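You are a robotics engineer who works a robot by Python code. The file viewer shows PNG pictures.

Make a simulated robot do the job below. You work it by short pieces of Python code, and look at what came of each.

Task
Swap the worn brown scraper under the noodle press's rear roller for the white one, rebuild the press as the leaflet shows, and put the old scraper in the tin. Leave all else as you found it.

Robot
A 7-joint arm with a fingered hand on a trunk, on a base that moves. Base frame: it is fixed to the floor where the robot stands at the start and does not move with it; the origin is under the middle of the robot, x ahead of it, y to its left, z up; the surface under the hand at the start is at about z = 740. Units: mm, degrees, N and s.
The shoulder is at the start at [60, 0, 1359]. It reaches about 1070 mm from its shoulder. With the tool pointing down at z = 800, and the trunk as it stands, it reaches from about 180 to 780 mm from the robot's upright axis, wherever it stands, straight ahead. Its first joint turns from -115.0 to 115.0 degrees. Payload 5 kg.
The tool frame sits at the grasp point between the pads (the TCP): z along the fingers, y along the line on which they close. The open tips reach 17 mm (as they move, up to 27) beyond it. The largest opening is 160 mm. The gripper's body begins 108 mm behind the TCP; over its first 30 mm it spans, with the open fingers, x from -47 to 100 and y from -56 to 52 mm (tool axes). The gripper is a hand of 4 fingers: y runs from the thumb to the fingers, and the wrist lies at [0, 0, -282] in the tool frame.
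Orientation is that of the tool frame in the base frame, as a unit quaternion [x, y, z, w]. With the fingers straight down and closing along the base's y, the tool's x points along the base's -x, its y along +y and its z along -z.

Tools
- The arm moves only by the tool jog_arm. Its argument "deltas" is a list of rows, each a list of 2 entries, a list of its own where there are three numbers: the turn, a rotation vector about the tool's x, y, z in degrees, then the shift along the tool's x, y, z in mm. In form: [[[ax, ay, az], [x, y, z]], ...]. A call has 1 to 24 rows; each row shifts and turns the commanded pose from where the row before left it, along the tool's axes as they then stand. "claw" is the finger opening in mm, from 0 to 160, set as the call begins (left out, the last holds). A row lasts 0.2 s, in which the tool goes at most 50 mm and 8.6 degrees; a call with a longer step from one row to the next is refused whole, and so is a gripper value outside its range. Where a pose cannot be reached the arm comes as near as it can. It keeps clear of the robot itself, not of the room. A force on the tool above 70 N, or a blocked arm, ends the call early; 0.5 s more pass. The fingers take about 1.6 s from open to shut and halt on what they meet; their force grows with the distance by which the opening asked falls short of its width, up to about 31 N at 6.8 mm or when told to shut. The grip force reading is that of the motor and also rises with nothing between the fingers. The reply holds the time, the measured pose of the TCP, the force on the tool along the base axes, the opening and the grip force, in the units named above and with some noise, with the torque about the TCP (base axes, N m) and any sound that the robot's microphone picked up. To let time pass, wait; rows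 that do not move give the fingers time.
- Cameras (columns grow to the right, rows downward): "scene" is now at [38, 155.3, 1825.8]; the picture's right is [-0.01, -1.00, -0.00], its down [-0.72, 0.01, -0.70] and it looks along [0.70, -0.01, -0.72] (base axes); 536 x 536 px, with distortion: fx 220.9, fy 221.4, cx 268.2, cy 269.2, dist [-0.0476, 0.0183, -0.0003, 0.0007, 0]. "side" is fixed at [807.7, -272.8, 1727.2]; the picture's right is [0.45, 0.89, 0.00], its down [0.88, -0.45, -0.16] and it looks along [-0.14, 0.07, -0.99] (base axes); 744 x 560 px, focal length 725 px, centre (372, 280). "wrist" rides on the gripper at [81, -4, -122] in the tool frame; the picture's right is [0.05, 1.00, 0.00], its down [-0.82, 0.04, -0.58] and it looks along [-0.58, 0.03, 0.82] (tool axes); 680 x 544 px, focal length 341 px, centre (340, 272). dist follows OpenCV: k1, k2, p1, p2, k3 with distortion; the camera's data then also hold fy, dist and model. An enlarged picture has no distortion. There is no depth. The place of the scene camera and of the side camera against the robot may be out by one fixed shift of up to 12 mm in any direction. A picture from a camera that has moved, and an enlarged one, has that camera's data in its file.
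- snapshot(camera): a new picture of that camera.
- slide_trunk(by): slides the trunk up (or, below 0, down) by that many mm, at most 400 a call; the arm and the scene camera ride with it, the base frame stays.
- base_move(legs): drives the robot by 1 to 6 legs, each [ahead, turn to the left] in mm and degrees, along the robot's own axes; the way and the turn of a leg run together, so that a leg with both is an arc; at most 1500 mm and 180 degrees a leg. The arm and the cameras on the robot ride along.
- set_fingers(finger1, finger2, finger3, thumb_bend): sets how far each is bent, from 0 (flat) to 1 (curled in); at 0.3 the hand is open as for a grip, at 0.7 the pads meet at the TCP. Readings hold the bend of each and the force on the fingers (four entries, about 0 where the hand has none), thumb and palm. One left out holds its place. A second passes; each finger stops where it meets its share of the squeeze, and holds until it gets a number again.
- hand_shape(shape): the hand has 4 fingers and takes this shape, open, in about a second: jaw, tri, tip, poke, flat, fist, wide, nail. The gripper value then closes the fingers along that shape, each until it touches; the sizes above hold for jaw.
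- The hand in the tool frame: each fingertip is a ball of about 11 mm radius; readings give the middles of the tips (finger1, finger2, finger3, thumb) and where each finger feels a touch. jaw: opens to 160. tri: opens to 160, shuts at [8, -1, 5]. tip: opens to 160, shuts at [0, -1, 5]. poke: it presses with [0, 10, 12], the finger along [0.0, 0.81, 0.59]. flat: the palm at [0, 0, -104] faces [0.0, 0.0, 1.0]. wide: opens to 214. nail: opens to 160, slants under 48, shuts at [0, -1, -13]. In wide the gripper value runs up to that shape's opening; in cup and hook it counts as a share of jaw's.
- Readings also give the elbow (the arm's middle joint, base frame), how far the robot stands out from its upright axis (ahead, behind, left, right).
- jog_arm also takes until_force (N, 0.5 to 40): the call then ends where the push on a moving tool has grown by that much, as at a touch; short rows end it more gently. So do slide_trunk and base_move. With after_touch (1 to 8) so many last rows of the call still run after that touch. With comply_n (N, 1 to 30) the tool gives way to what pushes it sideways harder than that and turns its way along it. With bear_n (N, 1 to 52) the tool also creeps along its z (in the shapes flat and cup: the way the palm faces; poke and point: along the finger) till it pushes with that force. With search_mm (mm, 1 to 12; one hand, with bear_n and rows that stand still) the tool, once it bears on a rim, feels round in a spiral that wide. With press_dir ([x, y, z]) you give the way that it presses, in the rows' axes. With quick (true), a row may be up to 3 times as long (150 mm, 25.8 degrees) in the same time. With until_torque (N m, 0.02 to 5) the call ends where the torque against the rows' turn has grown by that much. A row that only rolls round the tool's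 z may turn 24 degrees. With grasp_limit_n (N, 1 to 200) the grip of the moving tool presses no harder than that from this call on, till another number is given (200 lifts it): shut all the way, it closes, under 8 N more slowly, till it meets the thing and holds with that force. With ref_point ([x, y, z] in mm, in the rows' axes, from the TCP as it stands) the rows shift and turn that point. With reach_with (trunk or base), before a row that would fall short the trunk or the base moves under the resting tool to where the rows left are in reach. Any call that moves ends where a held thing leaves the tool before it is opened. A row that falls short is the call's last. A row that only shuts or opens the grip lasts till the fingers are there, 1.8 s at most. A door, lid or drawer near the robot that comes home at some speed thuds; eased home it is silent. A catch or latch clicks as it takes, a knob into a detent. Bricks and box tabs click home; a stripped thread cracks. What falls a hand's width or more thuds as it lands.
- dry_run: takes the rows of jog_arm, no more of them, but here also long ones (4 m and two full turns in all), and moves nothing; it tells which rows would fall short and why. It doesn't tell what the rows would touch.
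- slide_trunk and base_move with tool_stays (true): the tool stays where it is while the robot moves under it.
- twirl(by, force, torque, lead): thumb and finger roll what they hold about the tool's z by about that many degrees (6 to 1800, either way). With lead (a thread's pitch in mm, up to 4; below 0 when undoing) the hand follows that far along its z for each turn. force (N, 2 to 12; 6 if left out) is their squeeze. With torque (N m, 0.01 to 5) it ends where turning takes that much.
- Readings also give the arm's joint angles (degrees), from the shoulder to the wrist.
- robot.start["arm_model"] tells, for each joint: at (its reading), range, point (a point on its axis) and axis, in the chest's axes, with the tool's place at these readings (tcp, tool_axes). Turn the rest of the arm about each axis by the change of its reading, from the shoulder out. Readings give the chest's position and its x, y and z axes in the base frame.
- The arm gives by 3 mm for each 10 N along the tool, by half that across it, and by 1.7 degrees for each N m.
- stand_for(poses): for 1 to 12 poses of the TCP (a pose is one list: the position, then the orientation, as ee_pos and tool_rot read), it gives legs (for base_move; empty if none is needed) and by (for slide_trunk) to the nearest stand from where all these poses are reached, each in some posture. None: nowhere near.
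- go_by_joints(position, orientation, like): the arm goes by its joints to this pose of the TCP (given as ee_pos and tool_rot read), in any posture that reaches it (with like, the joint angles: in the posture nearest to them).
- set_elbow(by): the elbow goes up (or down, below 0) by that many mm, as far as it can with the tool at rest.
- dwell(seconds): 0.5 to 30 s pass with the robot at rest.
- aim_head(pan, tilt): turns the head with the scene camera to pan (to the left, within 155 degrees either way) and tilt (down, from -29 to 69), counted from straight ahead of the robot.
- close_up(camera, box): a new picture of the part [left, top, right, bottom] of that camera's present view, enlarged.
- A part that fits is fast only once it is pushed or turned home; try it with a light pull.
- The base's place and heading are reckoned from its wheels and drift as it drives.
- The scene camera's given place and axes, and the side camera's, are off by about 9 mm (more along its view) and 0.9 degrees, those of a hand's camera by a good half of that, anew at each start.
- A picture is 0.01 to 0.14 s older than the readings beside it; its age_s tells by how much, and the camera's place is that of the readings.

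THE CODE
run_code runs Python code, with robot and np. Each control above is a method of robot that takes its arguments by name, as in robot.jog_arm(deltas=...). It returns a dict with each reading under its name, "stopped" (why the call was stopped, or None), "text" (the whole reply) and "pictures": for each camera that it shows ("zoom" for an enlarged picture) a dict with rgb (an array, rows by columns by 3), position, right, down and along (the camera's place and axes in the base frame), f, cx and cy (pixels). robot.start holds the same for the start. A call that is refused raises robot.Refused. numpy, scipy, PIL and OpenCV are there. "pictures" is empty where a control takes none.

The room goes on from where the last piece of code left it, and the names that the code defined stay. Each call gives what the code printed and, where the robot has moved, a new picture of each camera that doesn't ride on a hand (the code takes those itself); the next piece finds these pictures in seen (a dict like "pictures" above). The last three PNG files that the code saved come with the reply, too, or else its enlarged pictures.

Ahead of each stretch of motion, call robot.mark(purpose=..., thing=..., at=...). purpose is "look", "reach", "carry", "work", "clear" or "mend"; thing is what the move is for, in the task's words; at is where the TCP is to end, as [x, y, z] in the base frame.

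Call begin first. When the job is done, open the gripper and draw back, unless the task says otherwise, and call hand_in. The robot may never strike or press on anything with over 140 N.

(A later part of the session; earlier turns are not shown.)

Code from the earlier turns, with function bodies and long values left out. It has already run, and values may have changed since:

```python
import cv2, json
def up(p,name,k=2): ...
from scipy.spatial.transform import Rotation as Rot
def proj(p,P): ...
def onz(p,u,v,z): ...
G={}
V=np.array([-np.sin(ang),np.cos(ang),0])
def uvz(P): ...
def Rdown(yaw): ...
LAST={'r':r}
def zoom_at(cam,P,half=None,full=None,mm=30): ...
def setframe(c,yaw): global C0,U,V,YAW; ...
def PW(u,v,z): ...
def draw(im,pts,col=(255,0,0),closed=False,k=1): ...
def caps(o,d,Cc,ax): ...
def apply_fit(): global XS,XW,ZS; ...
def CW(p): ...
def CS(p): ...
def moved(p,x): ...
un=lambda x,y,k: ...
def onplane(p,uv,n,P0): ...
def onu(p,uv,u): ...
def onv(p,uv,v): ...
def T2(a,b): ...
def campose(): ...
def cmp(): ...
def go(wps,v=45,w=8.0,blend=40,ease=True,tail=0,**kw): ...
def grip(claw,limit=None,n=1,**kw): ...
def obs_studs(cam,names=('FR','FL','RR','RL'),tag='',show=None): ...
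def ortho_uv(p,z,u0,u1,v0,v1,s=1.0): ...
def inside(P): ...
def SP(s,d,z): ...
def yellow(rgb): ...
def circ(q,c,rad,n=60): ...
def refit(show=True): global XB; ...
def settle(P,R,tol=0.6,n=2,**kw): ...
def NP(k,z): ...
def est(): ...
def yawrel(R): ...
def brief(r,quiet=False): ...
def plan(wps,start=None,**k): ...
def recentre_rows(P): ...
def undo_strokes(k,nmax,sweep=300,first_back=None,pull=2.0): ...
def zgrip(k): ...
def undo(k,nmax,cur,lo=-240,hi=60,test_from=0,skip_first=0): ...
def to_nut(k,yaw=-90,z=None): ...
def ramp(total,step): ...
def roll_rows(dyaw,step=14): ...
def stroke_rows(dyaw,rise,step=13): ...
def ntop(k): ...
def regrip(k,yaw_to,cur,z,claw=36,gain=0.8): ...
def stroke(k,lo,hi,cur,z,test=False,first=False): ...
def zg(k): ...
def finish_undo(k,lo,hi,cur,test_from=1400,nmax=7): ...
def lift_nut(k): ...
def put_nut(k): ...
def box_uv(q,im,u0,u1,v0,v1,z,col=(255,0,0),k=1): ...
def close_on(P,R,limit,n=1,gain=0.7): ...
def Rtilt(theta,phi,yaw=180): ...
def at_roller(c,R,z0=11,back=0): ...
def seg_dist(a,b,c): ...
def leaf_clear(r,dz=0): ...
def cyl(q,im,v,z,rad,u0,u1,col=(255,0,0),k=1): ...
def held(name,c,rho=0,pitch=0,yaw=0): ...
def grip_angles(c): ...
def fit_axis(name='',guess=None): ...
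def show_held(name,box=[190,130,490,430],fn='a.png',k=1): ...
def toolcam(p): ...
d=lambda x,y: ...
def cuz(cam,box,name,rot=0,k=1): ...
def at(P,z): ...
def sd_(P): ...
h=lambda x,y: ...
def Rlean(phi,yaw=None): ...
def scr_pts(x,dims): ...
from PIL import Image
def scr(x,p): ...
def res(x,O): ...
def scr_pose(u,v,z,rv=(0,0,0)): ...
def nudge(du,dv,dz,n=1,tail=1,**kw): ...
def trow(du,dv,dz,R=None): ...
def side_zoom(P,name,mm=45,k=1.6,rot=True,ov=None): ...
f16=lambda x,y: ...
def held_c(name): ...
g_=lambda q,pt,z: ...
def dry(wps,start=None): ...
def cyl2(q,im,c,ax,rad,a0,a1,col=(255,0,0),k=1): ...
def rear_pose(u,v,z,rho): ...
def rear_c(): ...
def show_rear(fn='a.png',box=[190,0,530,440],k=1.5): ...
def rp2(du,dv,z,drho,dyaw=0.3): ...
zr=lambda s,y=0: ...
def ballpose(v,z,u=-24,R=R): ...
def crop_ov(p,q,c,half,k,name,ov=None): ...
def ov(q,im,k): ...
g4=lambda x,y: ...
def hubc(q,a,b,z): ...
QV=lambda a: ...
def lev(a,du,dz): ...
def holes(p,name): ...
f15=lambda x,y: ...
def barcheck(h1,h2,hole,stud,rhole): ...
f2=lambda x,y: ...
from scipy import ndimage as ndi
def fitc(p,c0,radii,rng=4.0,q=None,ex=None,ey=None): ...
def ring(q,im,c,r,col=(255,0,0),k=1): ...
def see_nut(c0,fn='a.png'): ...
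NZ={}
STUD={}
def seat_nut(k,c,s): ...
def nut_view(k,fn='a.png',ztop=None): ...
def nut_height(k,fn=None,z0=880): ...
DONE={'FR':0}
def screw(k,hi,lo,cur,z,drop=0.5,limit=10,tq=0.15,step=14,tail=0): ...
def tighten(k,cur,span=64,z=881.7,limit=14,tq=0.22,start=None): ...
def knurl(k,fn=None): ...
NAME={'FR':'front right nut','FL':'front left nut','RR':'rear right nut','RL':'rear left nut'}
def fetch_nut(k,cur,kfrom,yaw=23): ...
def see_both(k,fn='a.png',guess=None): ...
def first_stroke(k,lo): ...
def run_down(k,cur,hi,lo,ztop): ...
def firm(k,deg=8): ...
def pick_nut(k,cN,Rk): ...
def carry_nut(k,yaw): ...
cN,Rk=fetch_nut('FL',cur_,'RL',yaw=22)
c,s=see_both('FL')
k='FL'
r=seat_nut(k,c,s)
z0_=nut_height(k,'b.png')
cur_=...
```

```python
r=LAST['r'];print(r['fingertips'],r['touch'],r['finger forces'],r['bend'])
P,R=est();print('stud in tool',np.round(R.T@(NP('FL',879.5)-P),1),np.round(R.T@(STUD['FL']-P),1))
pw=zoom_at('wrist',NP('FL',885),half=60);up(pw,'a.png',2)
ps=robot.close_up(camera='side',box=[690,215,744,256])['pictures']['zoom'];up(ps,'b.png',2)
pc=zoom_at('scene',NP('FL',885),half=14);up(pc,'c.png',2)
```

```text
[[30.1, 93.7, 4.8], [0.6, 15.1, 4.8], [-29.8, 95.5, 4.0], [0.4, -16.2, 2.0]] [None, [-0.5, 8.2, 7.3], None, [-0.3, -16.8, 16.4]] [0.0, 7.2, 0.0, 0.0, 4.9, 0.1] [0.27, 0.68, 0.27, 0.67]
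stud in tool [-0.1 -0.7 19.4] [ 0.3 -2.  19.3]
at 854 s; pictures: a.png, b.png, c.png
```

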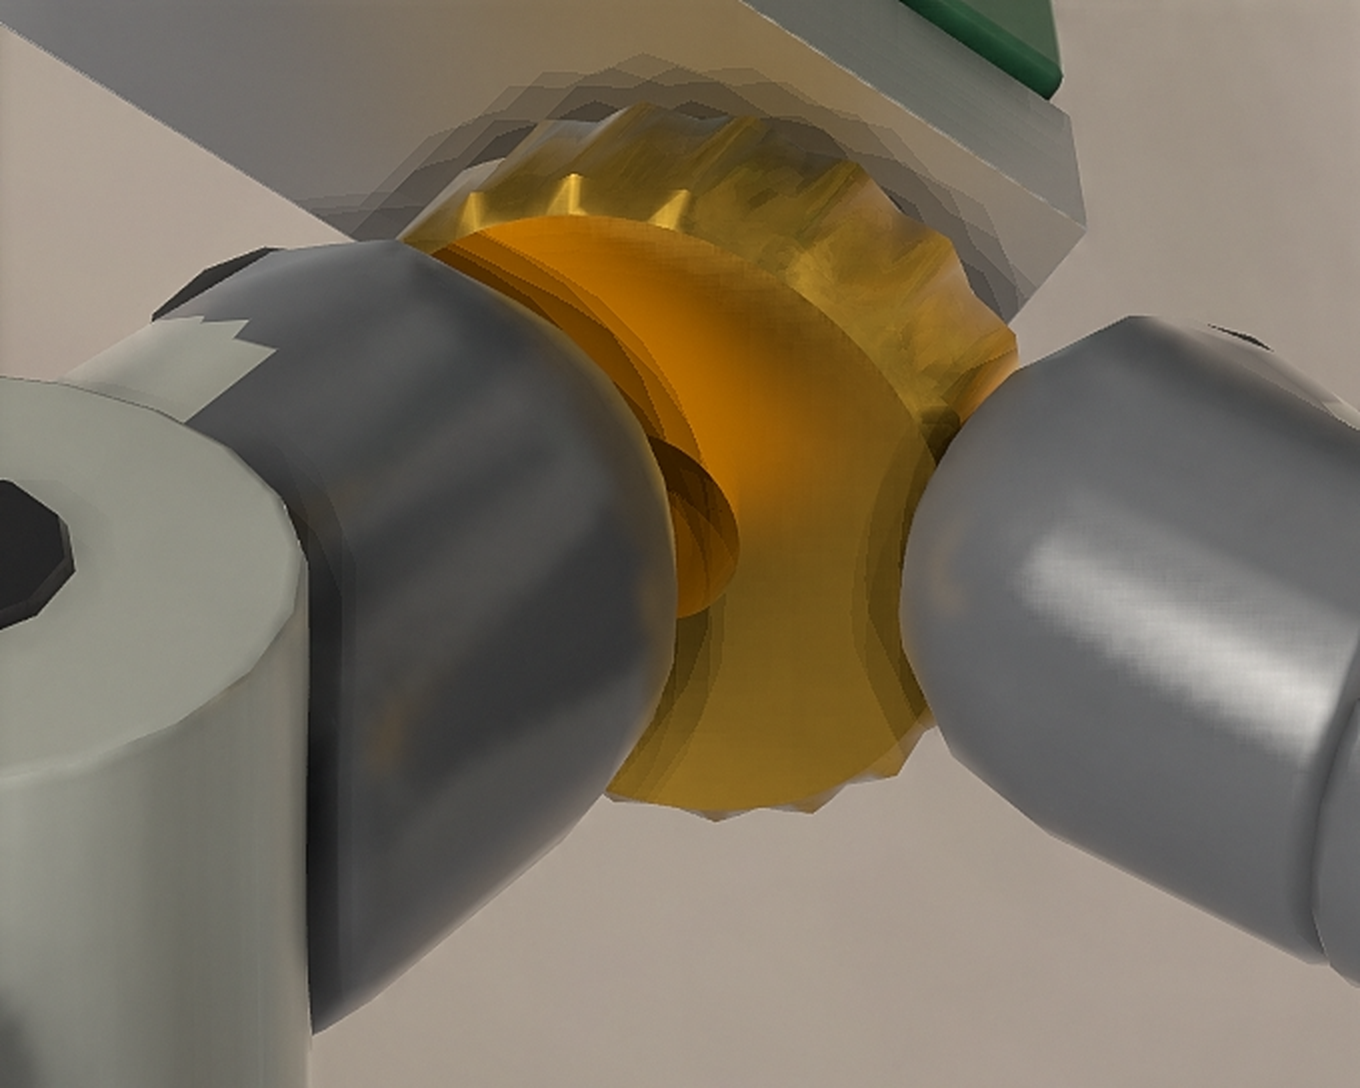

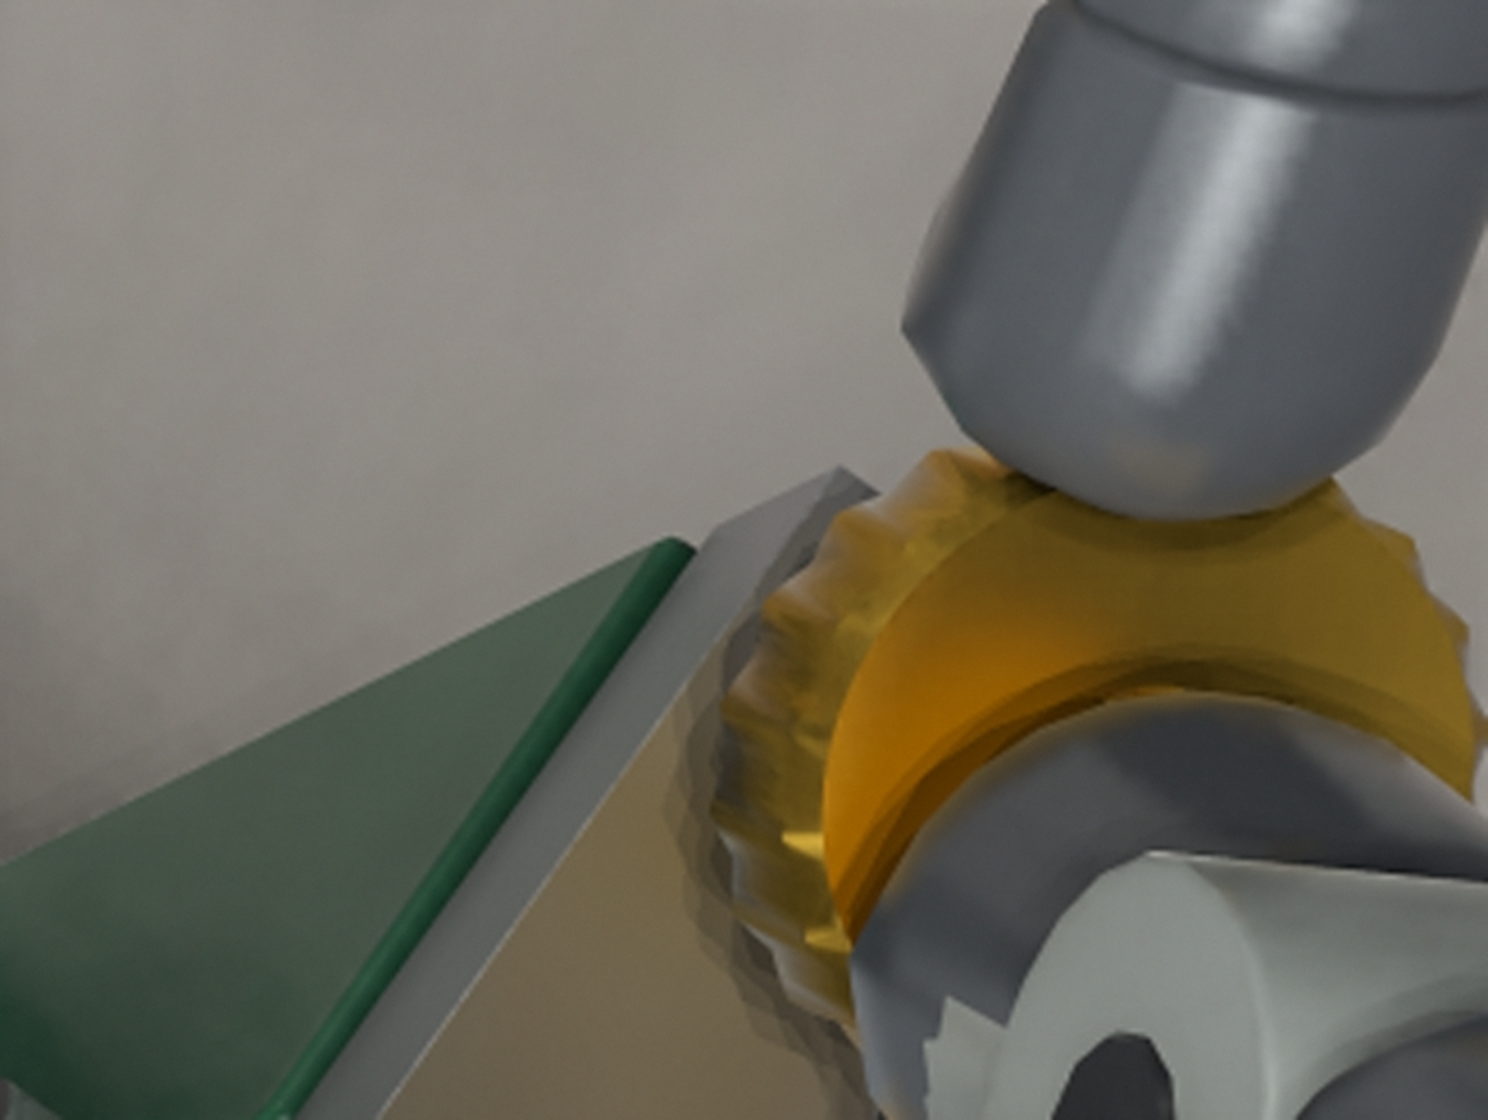

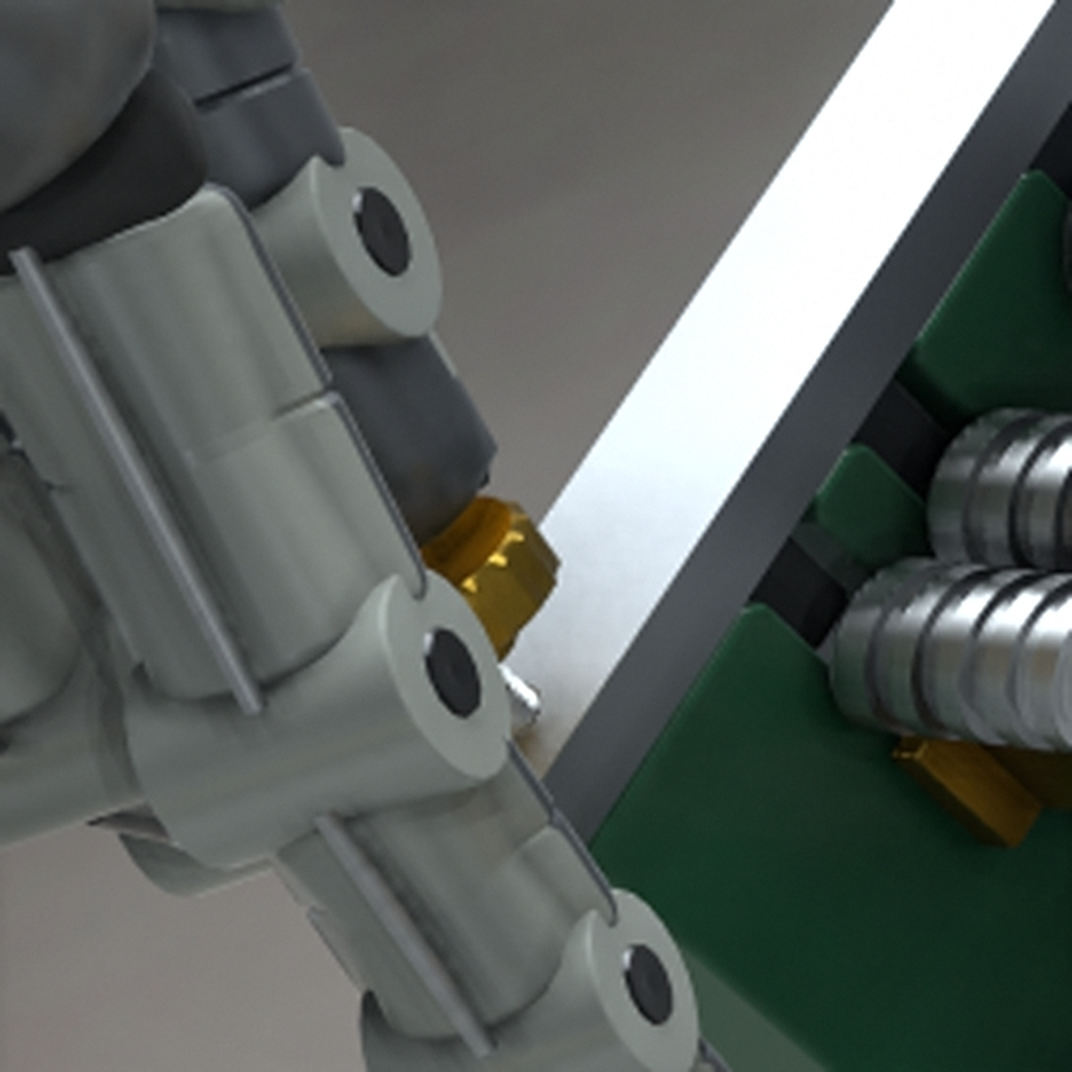

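```python
robot.mark(purpose='mend',thing=NAME['FL'],at=NP('FL',886).tolist())
r=grip(42,n=3)
pw=zoom_at('wrist',NP('FL',885),half=60);up(pw,'a.png',2)
z0_=nut_height('FL','b.png')
```

```text
t 855.5 uvz [ 89.   77.4 898.1] yaw 31.9 zdir [0.  0.4] F [-0.6  0.9  0.2] M [-0.    0.01  0.01] gap 43.1 grip 0.1 ff [0.0, 0.0, 0.0, 0.1, 0.0] q7 -145.5 
   nut top 876.00 stud [92.3 77.5] 3.0 5.5
at 856 s; pictures: scene, side, a.png, b.png
```

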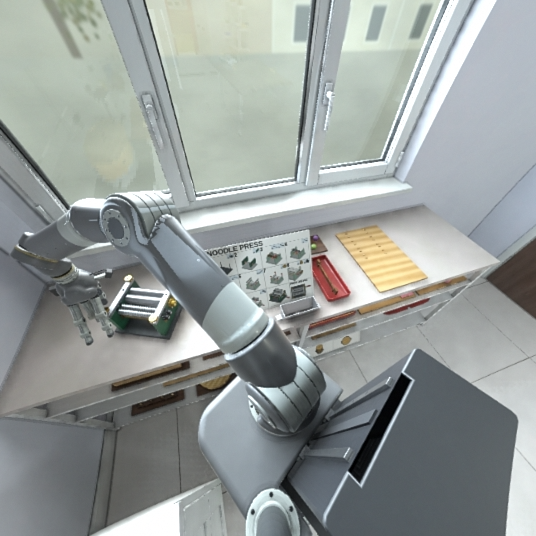

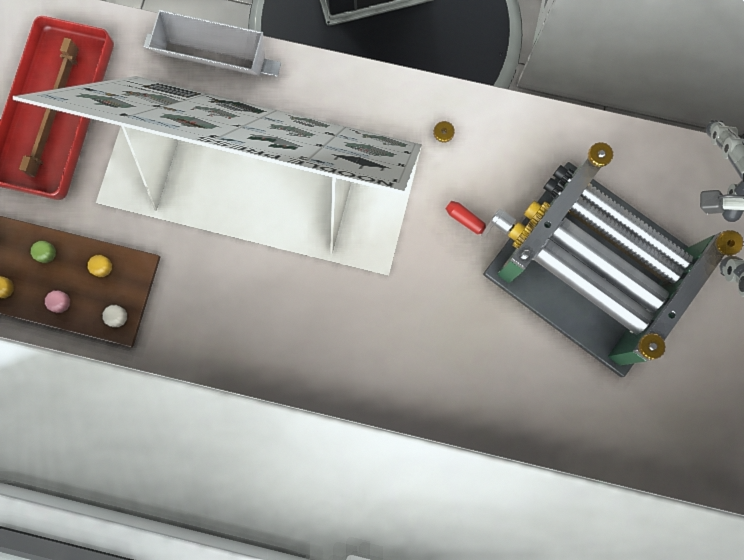

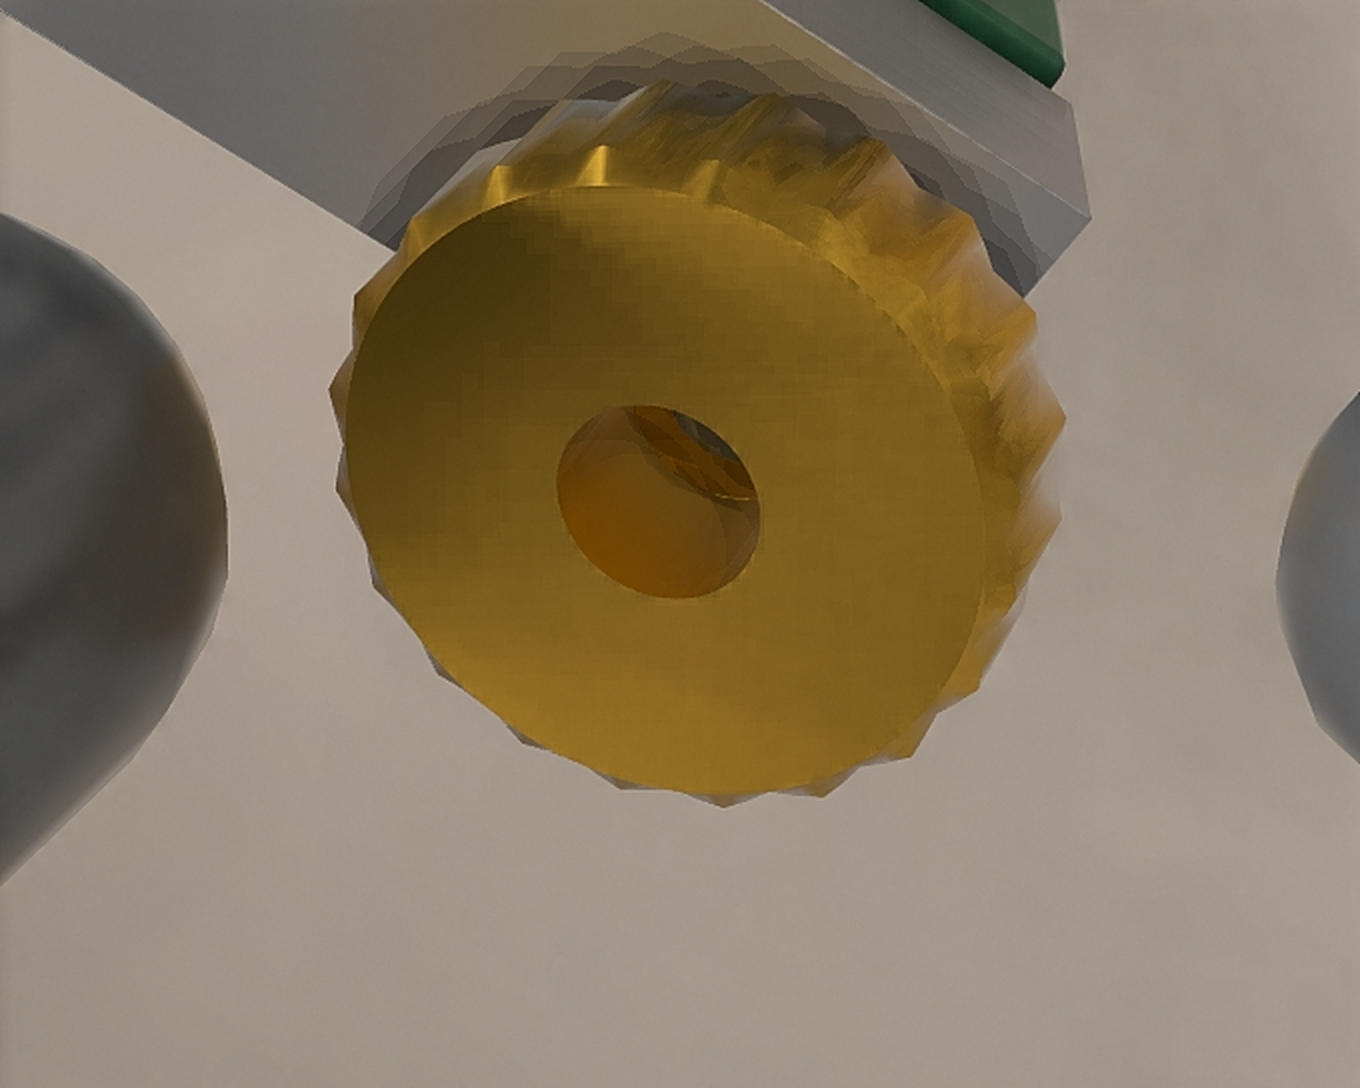

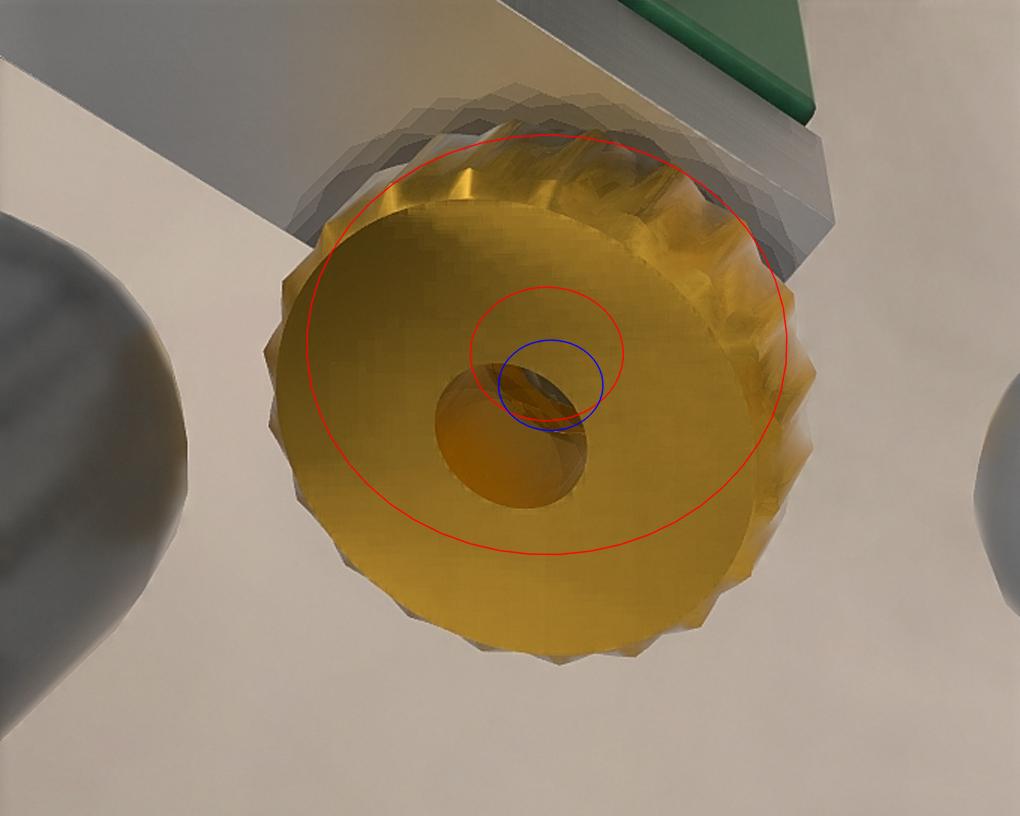

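```python
from scipy.optimize import minimize
def fit_tilt(p,c0,n0,fn='a.png'):
    q=CW(p);t=np.linspace(0,2*np.pi,120,endpoint=False)
    def frame(x):
        n=Rot.from_rotvec(np.radians([x[3],x[4],0])).apply(n0);e1=np.cross(n,V);e1/=np.linalg.norm(e1);return c0+x[:3],n,e1,np.cross(n,e1)
    x=np.zeros(5)
    for sg,dr in((5,0.6),(2.5,0.35),(1,0.22)):
        im=ndi.gaussian_filter(p['rgb'].astype(float),(sg,sg,0))
        def samp(Ps):
            d=Ps-q['position'];z=d@q['along'];xx=q['cx']+q['f']*(d@q['right'])/z;yy=q['cy']+q['f']*(d@q['down'])/z
            return np.stack([ndi.map_coordinates(im[...,i],[yy,xx],order=1,mode='nearest') for i in range(3)],-1)
        def sc(x):
            c,n,e1,e2=frame(x);D=np.outer(np.cos(t),e1)+np.outer(np.sin(t),e2)
            return -sum(np.sqrt(np.linalg.norm(samp(c+D*(r+dr))-samp(c+D*(r-dr)),axis=1)+1).mean() for r in(4.4,13.8))
        x=minimize(sc,x,method='Nelder-Mead',options=dict(initial_simplex=np.vstack([x,x+np.diag([.4,.4,.6,2,2])]),maxiter=700)).x
    c,n,e1,e2=frame(x);im=cv2.resize(p['rgb'],None,fx=1.5,fy=1.5,interpolation=cv2.INTER_CUBIC)
    for r in(4.4,13.8): draw(im,[proj(q,c+r*(np.cos(a)*e1+np.sin(a)*e2)) for a in np.linspace(0,2*np.pi,60)],k=1.5)
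    Image.fromarray(im).save(fn);return c,n
P,R=est();q=CW(pw)
n0=-(R@np.array([0,np.sin(np.radians(17)),np.cos(np.radians(17))]))
c0=onz(q,659/2,501/2,887.0)
cT,nT=fit_tilt(pw,c0,n0)
print(np.round(uvz(cT),1),np.round(R.T@(cT-P),1),np.round(R.T@nT,3),np.degrees(np.arccos(nT[2])))
tip=cT-nT*((cT[2]-879.5)/nT[2]);print('axis at tip height',np.round(uvz(tip),1))
```

```text
[ 91.9  74.6 888.3] [-1.  -4.   9.8] [ 0.01 -0.32 -0.95] 19.244738611344705
axis at tip height [ 90.5  77.3 879.5]
at 856 s; pictures: a.png
```

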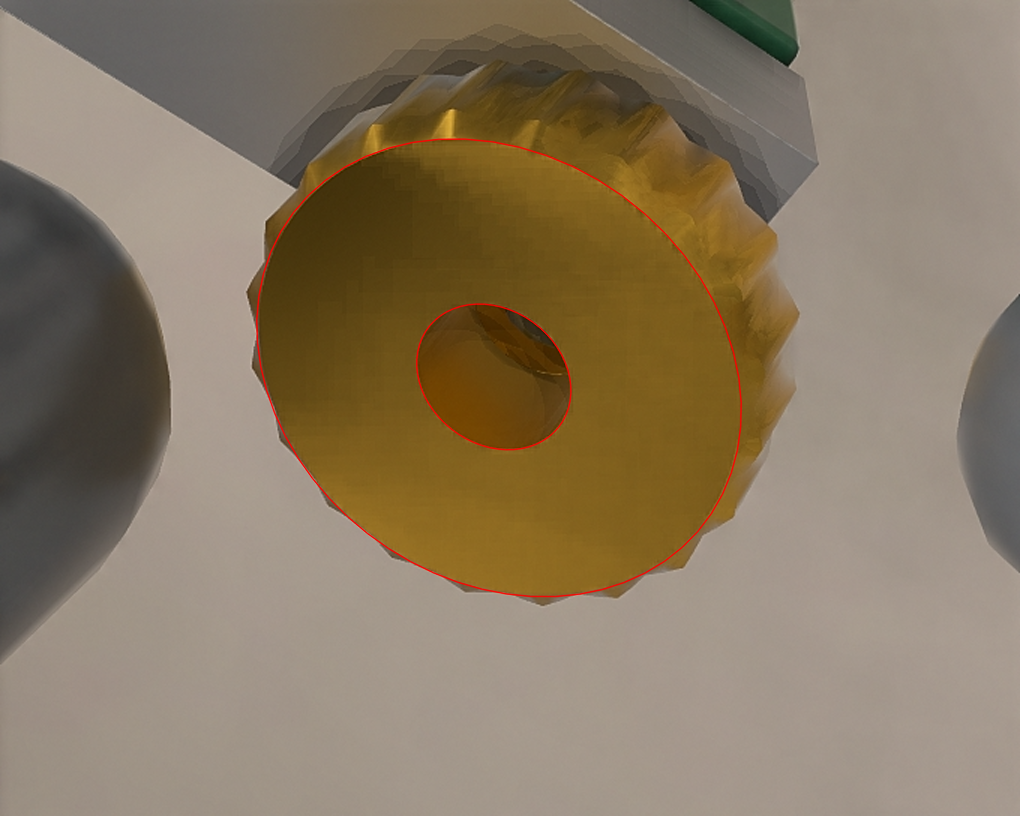

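```python
P,R=est()
ax_=np.cross(R[:,2],-nT);Q=Rot.from_rotvec(ax_/np.linalg.norm(ax_)*np.arccos(R[:,2]@-nT)).as_matrix();RT=Q@R
PT=cT+nT*3.6+RT[:,1]*0.6
rr=dry([(PT,RT)]);assert 'every row' in rr['text']
r=go([(PT,RT)],v=6,w=3.5,claw=39,tail=1)
r=close_on(PT,RT,8,n=3,gain=0.7)
P,R=est();pw=zoom_at('wrist',cT,half=60);cT2,nT2=fit_tilt(pw,cT,nT)
print(np.round(R.T@(cT2-P),1),np.round(R.T@nT2,3),np.degrees(np.arccos(nT2[2])))
```

```text
every row is in reach
fingertips at the last pose, as now bent (base frame): [[732.0, 211.0, 945.0], [817.0, 192.0, 896.0], [766.0, 261.0, 946.0], [868.0, 158.0, 877.0]]
t 857.7 uvz [ 92.8  74.  893.1] yaw 32.0 zdir [-9.4 16.7] F [ 0.2 -0.3  0.1] M [-0.01  0.03 -0.01] gap 38.2 grip 0.1 ff [0.0, 0.0, 0.1, 0.0, 0.0] q7 -170.3 
t 858.9 uvz [ 92.7  74.2 892.7] yaw 32.1 zdir [-9.2 16.7] F [2.7 0.  1. ] M [ 0.06 -0.09  0.07] gap 24.7 grip 6.2 ff [0.0, 2.5, 0.0, 0.0, 3.4] q7 -170.1 
   touch [None, [83.3, 90.5, 884.1], None, [101.3, 48.6, 862.3]]
[-0.5 -0.3 11. ] [-0.01  0.34 -0.94] 0.533379465534511
at 859 s; pictures: scene, side, a.png
```

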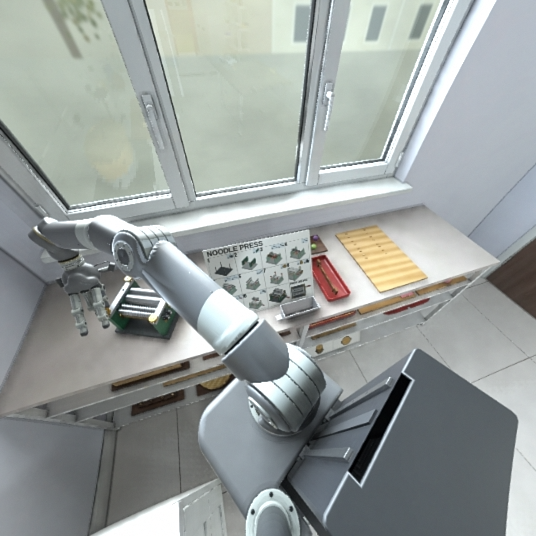

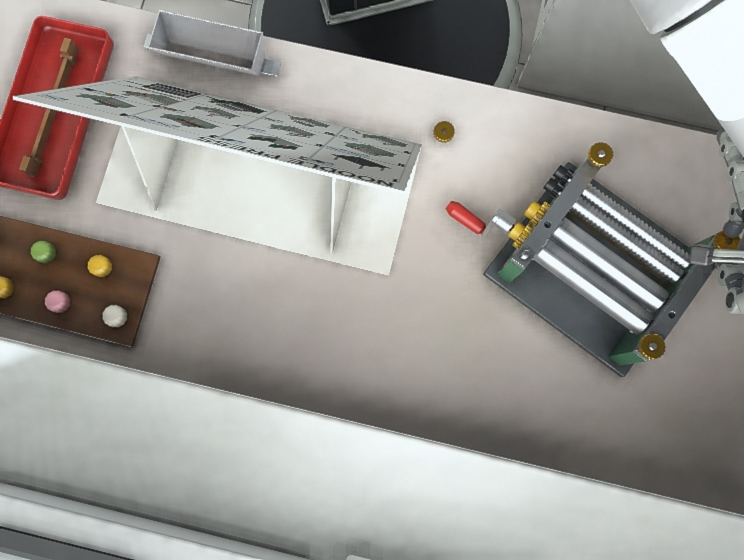

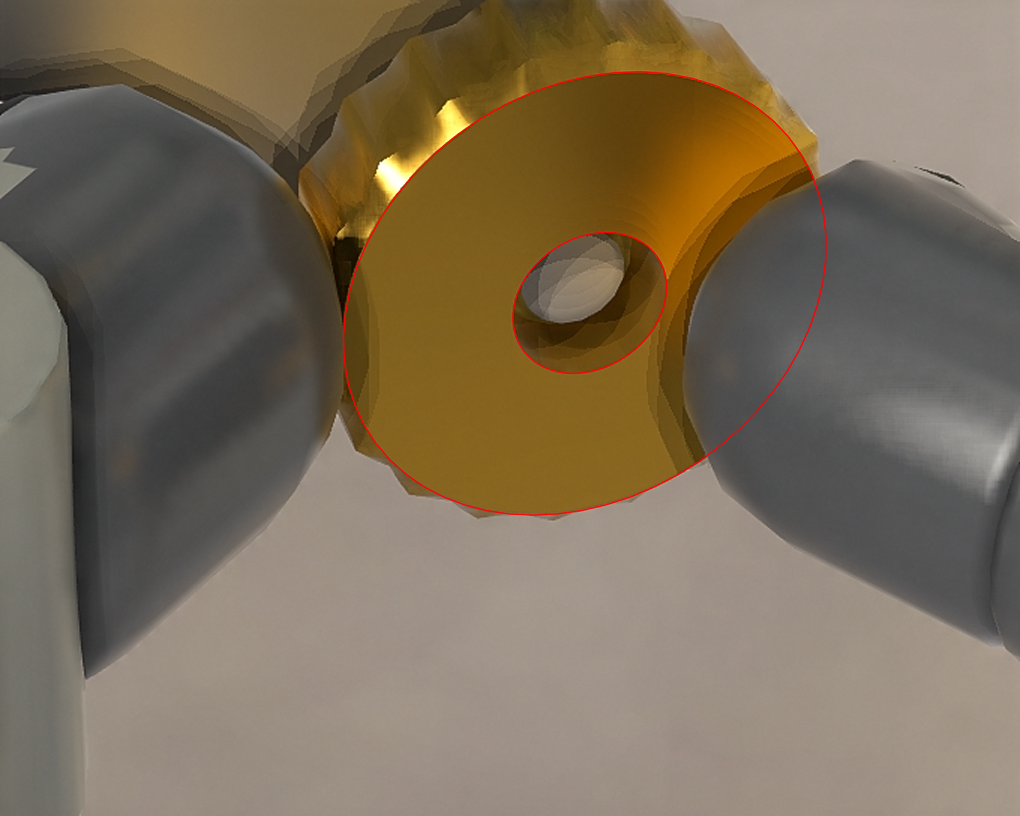

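```python
print(np.round(uvz(cT2),1))
k='FL';STUD[k]=at(cT2,879.5)
Rr=Rdown(YAW+38);Pg=at(cT2+Rr[:,1]*0.6,885.8)
r=grip(40,n=1)
P,R=est()
r=go([(at(Pg,892),Rr),(Pg,Rr)],v=8,w=4,blend=2,tail=1)
r=close_on(Pg,Rr,10,n=2,gain=0.7)
z0_=nut_height(k,'b.png')
if 881.5<z0_<883.3 and 20<r['finger_gap']<29:
    r=brief(robot.jog_arm(deltas=[[[0,0,0],[0,0,0.6]]]),True) if False else r
    z1_=first_stroke(k,-280);cur_=-280
```

```text
[ 91.3  78.3 881.9]
t 860.5 uvz [ 92.7  74.1 891.8] yaw 31.9 zdir [-9.3 16.6] F [-0.1  1.2  2.1] M [-0.07 -0.03 -0.04] gap 39.1 grip 0.0 ff [0.0, 0.0, 0.0, 0.0, 2.9] q7 -169.9 
t 862.3 uvz [ 90.9  78.6 886.4] yaw 38.2 zdir [-0.1  0.2] F [ 0.3 -0.3 -0.6] M [0.02 0.04 0.01] gap 39.0 grip 0.0 ff [0.0, 0.1, 0.0, 0.1, 0.1] q7 -150.4 
t 863.5 uvz [ 91.6  78.3 884.2] yaw 37.5 zdir [-0.  -0.3] F [0.1 0.2 0.1] M [-0.    0.02 -0.02] gap 22.7 grip 10.1 ff [0.0, 9.0, 0.0, 0.1, 9.0] q7 -149.4 
   touch [None, [82.6, 88.5, 877.3], None, [101.6, 68.1, 880.1]]
   nut top 882.38 stud [92.1 78.3] 8.7 12.7
t 870.2 uvz [ 91.3  77.4 884.2] yaw 80.2 zdir [-0. -0.] F [-0.  -0.8  2.5] M [-0.02  0.01  0.03] gap 22.2 grip 9.9 ff [0.0, 9.9, 0.0, 0.0, 9.2] q7 133.9 
[-38.2, 54.7, -33.2, 71.9, 10.1, 73.0, 133.9] [476.4, 229.6, 1321.1] [90.0, -340.0]
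   nut top 881.25 stud [92.1 76.8] 10.3 13.5
at 870 s; pictures: scene, side, b.png, a.png
```

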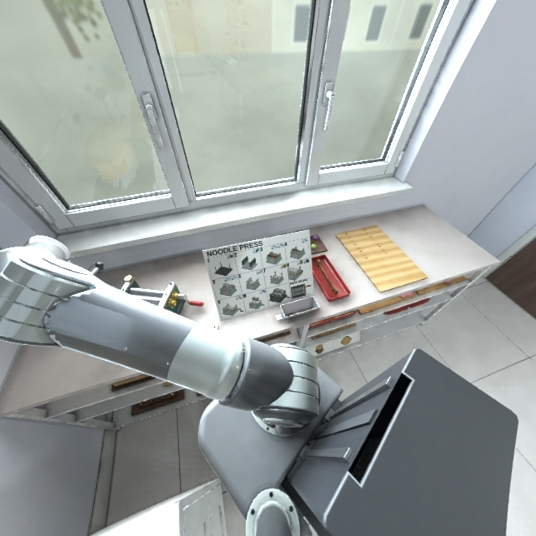

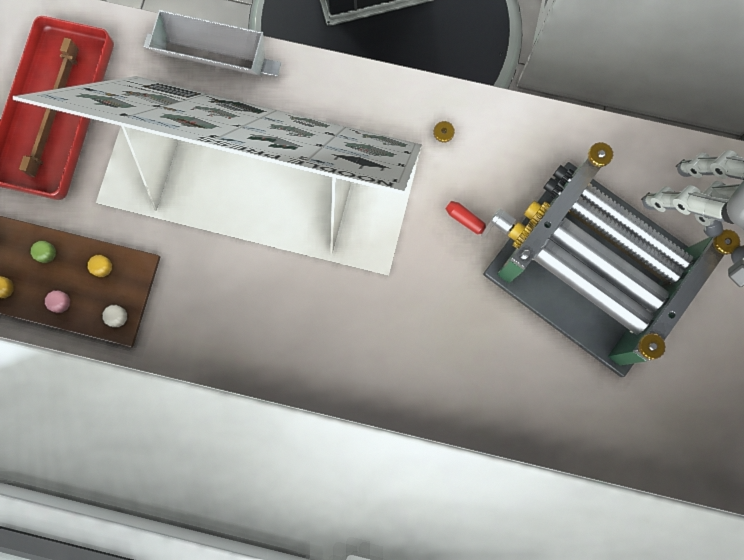

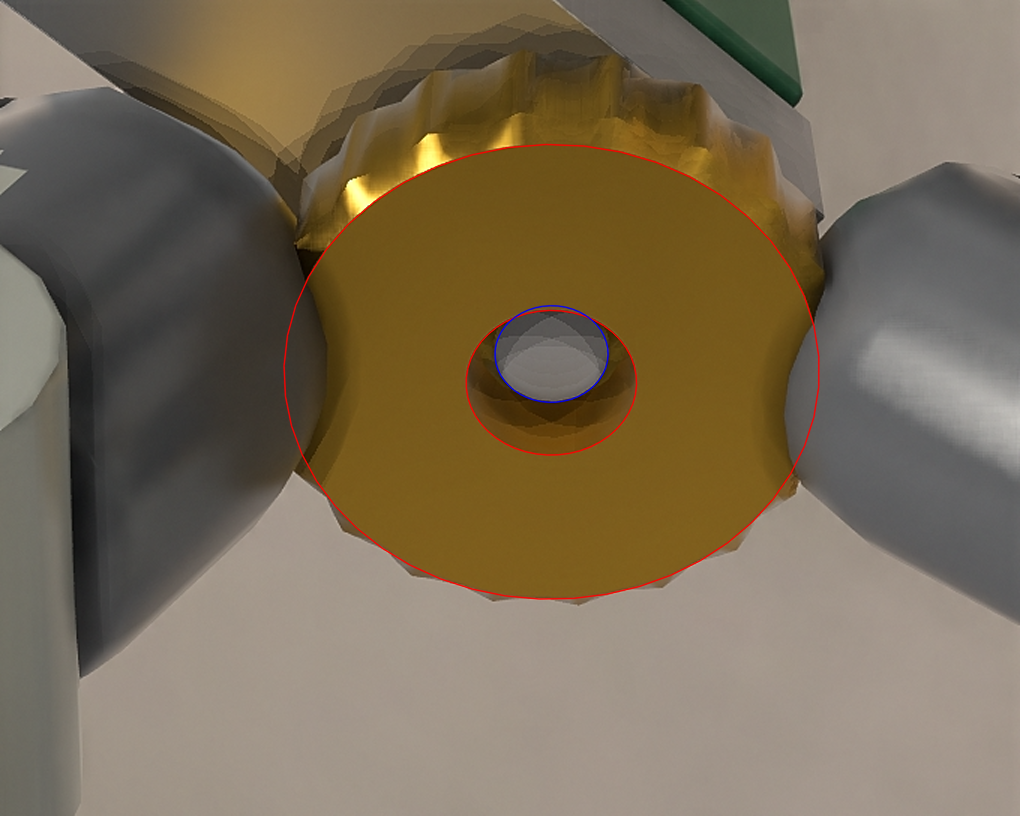

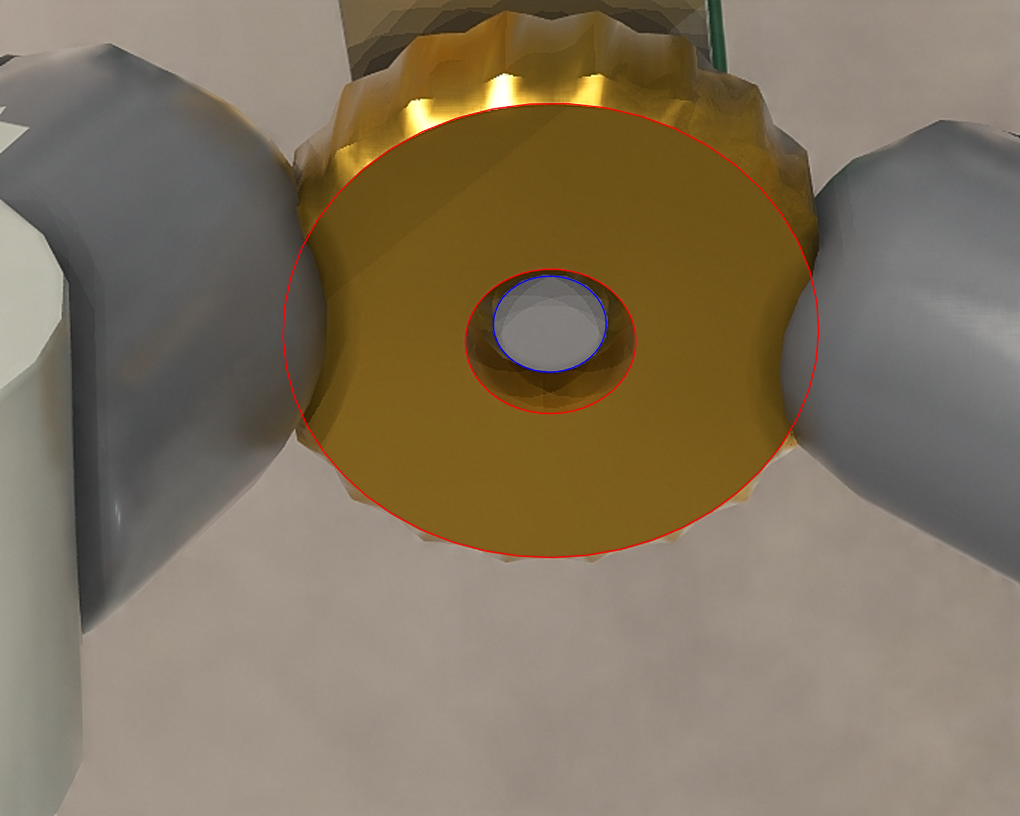

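```python
G['FL']=PW(91.2,77.8,877.9)
def run_down(k,cur,hi,total=1518):
    L=(total-DONE[k]-(hi+228))/3;zt=None
    for l_ in (hi-L,hi-L,hi-L,-228):
        y=screw(k,hi,l_,cur,885.4,0.5,tq=0.13)
        if y is None: return None,zt
        cur=y;zt=nut_height(k,'a.png')
        if LAST['r']['stopped']: break
    return cur,zt
cur_,zt=run_down('FL',cur_,42)
print(cur_,zt,DONE)
if cur_ is not None and -245<cur_<-205 and zt<877.7:
    cur_=tighten('FL',cur_,span=76,z=881.4,limit=18,tq=0.25,start=-228);zt=nut_height('FL','a.png')
```

```text
t 882.6 uvz [ 91.3  78.4 884.4] yaw 91.6 zdir [-0.3 -0. ] F [-0.8 -1.4 -0.3] M [-0.01  0.05  0.03] gap 23.5 grip 9.5 ff [0.0, 9.4, 0.0, 0.0, 7.7] q7 123.9 
   nut top 880.31 stud [90.6 78.4] 11.0 14.5
t 896.1 uvz [ 91.7  78.  885.5] yaw 91.7 zdir [ 0.2 -0.3] F [-1.9  2.6  1. ] M [-0.02 -0.    0.03] gap 20.5 grip 10.0 ff [0.1, 10.7, 0.1, 0.1, 8.9] q7 124.7 
   nut top 879.16 stud [91.5 79. ] 10.4 14.7
t 909.3 uvz [ 91.3  77.8 885.1] yaw 91.5 zdir [0.3 0.2] F [ 0.9  3.7 -0.3] M [ 0.02 -0.08  0.03] gap 23.2 grip 9.6 ff [0.0, 8.0, 0.0, 0.1, 9.2] q7 124.9 
   nut top 878.10 stud [91.4 78.8] 9.5 13.8
t 920.9 uvz [ 91.8  77.  885.3] yaw 132.1 zdir [0.2 0.2] F [-1.   1.5  0.7] M [0.02 0.02 0.07] gap 22.7 grip 10.1 ff [0.0, 8.4, 0.0, 0.1, 9.5] q7 89.7 
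   nut top 877.33 stud [91.1 78.3] 10.1 15.2
-227.92200143691934 877.3256354974319 {'FR': np.float64(1610.3927034246713), 'RL': np.float64(1555.4280183333058), 'FL': np.float64(1518.5916388721553)}
t 929.7 uvz [ 90.7  78.2 879.6] yaw 64.3 zdir [-0.6 -0.1] F [-1.8 -0.3  0.3] M [-0.01  0.06  0.29] gap 23.8 grip 18.2 ff [0.1, 19.4, 0.0, 0.0, 17.0] q7 147.9 STOP stopped in row 15: the torque grew by the amount asked; the commanded 
   turned 68 total 1586
   nut top 877.18 stud [90.6 77.6] 9.5 15.2
at 930 s; pictures: scene, side, a.png
```

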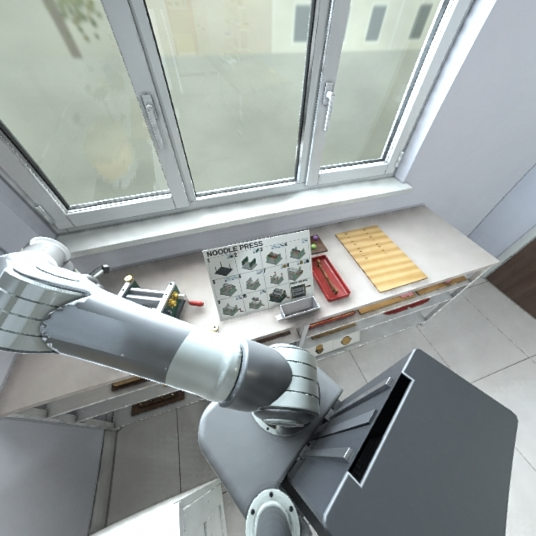

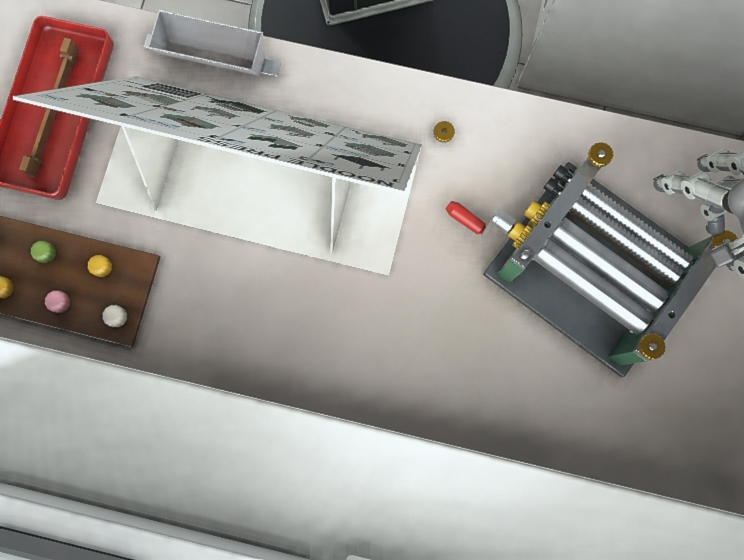

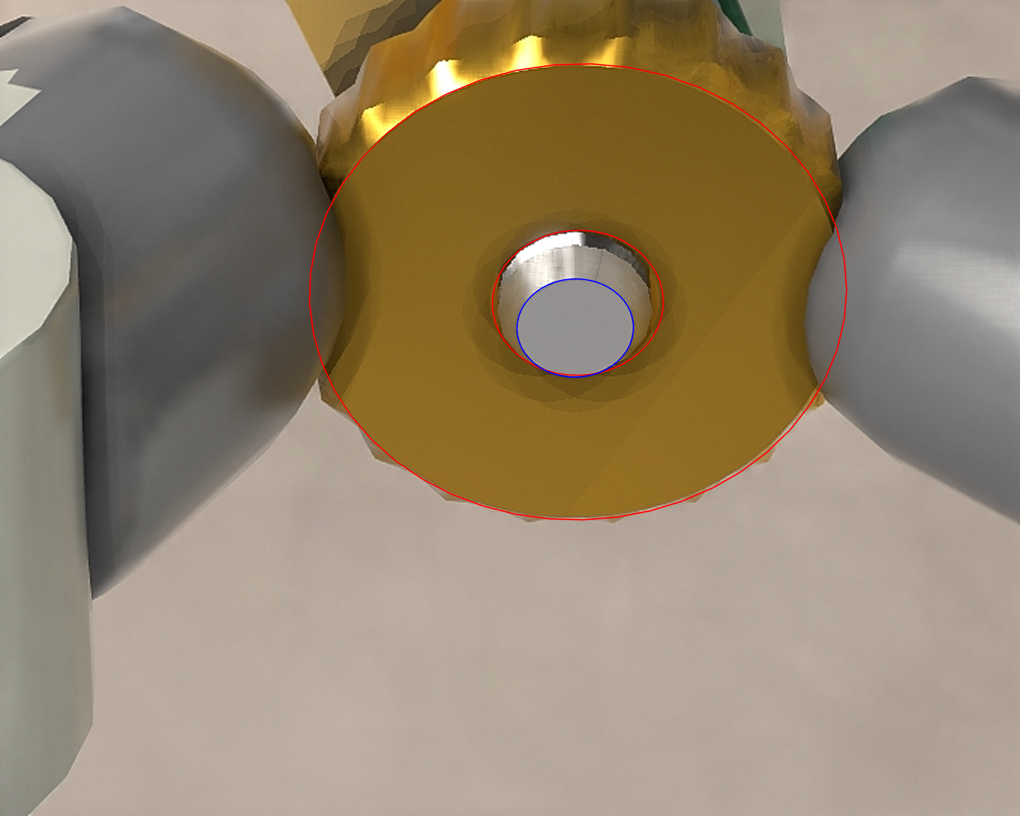

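```python
def pick_nut(k,cN,Rk):
    Pg=at(cN+Rk[:,1]*0.8,758.6)
    r=go([(at(Pg,770),Rk)],v=12,ease=False)
    P,R=est();Pg2=at(Pg*0.7+P*0.3,758.6)
    r=go([(Pg2,Rk)],v=4,ease=False,until_force=2.5)
    P,R=est();Pc=at(Pg,P[2] if r['stopped'] else min(P[2],758.8))
    r=close_on(Pc,Rk,10,n=3,gain=0.5)
    assert 20<r['finger_gap']<29
    NZ[k]=LAST['P'][2]-754.8
    return r
cN,Rk=fetch_nut('RR',cur_,'FL',yaw=24)
pick_nut('RR',cN,Rk)
r=carry_nut('RR',32)
print(r['joint angles'],r["joints allow a turn about the tool's z of"])
c,s=see_both('RR')
```

```text
t 941.1 uvz [-277.    31.2  786.3] yaw 24.2 zdir [0.2 0.1] F [-0.8  0.2 -0.3] M [0.02 0.06 0.01] gap 39.7 grip 0.0 ff [0.1, 0.0, 0.0, 0.0, 0.0] q7 -139.6 
nut [-277.19   29.68  754.8 ] 15.55
t 941.9 uvz [-276.9   30.9  770.1] yaw 24.2 zdir [0.1 0.2] F [-0.4  1.2 -0.8] M [ 0.02 -0.01  0.01] gap 39.7 grip 0.0 ff [0.0, 0.0, 0.1, 0.0, 0.0] q7 -137.6 
t 943.4 uvz [-278.9   29.7  760.3] yaw 23.6 zdir [-0.3 -0.5] F [-0.7  0.3  0.7] M [0.04 0.   0.02] gap 40.0 grip 0.1 ff [0.0, 0.7, 0.0, 0.0, 0.0] q7 -135.2 STOP stopped in row 3: the force on the tool changed by as much as was aske
t 944.6 uvz [-277.5   30.1  759.3] yaw 24.1 zdir [ 0.2 -0.3] F [0.1 0.2 0.7] M [-0.04 -0.01  0.  ] gap 25.8 grip 9.8 ff [0.0, 7.1, 0.0, 0.0, 6.9] q7 -135.6 
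   touch [None, [-282.2, 42.9, 753.2], None, [-272.3, 15.7, 754.5]]
t 947.5 uvz [-89.9 -80.  930.3] yaw 31.9 zdir [-0.2  0.2] F [ 0.2 -0.1 -0.3] M [ 0.02 -0.01  0.  ] gap 24.7 grip 10.3 ff [0.0, 7.7, 0.0, 0.1, 7.8] q7 -164.6 
[20.2, 37.9, 26.2, 91.7, -36.9, 64.7, -164.6] [360.0, -10.0]
nut [-87.82 -80.64 925.88] 11.1 in tool [-1.4 -1.7  4.5] stud [-88.71 -78.04 879.5 ] 6.8
at 948 s; pictures: scene, side, b.png, a.png
```

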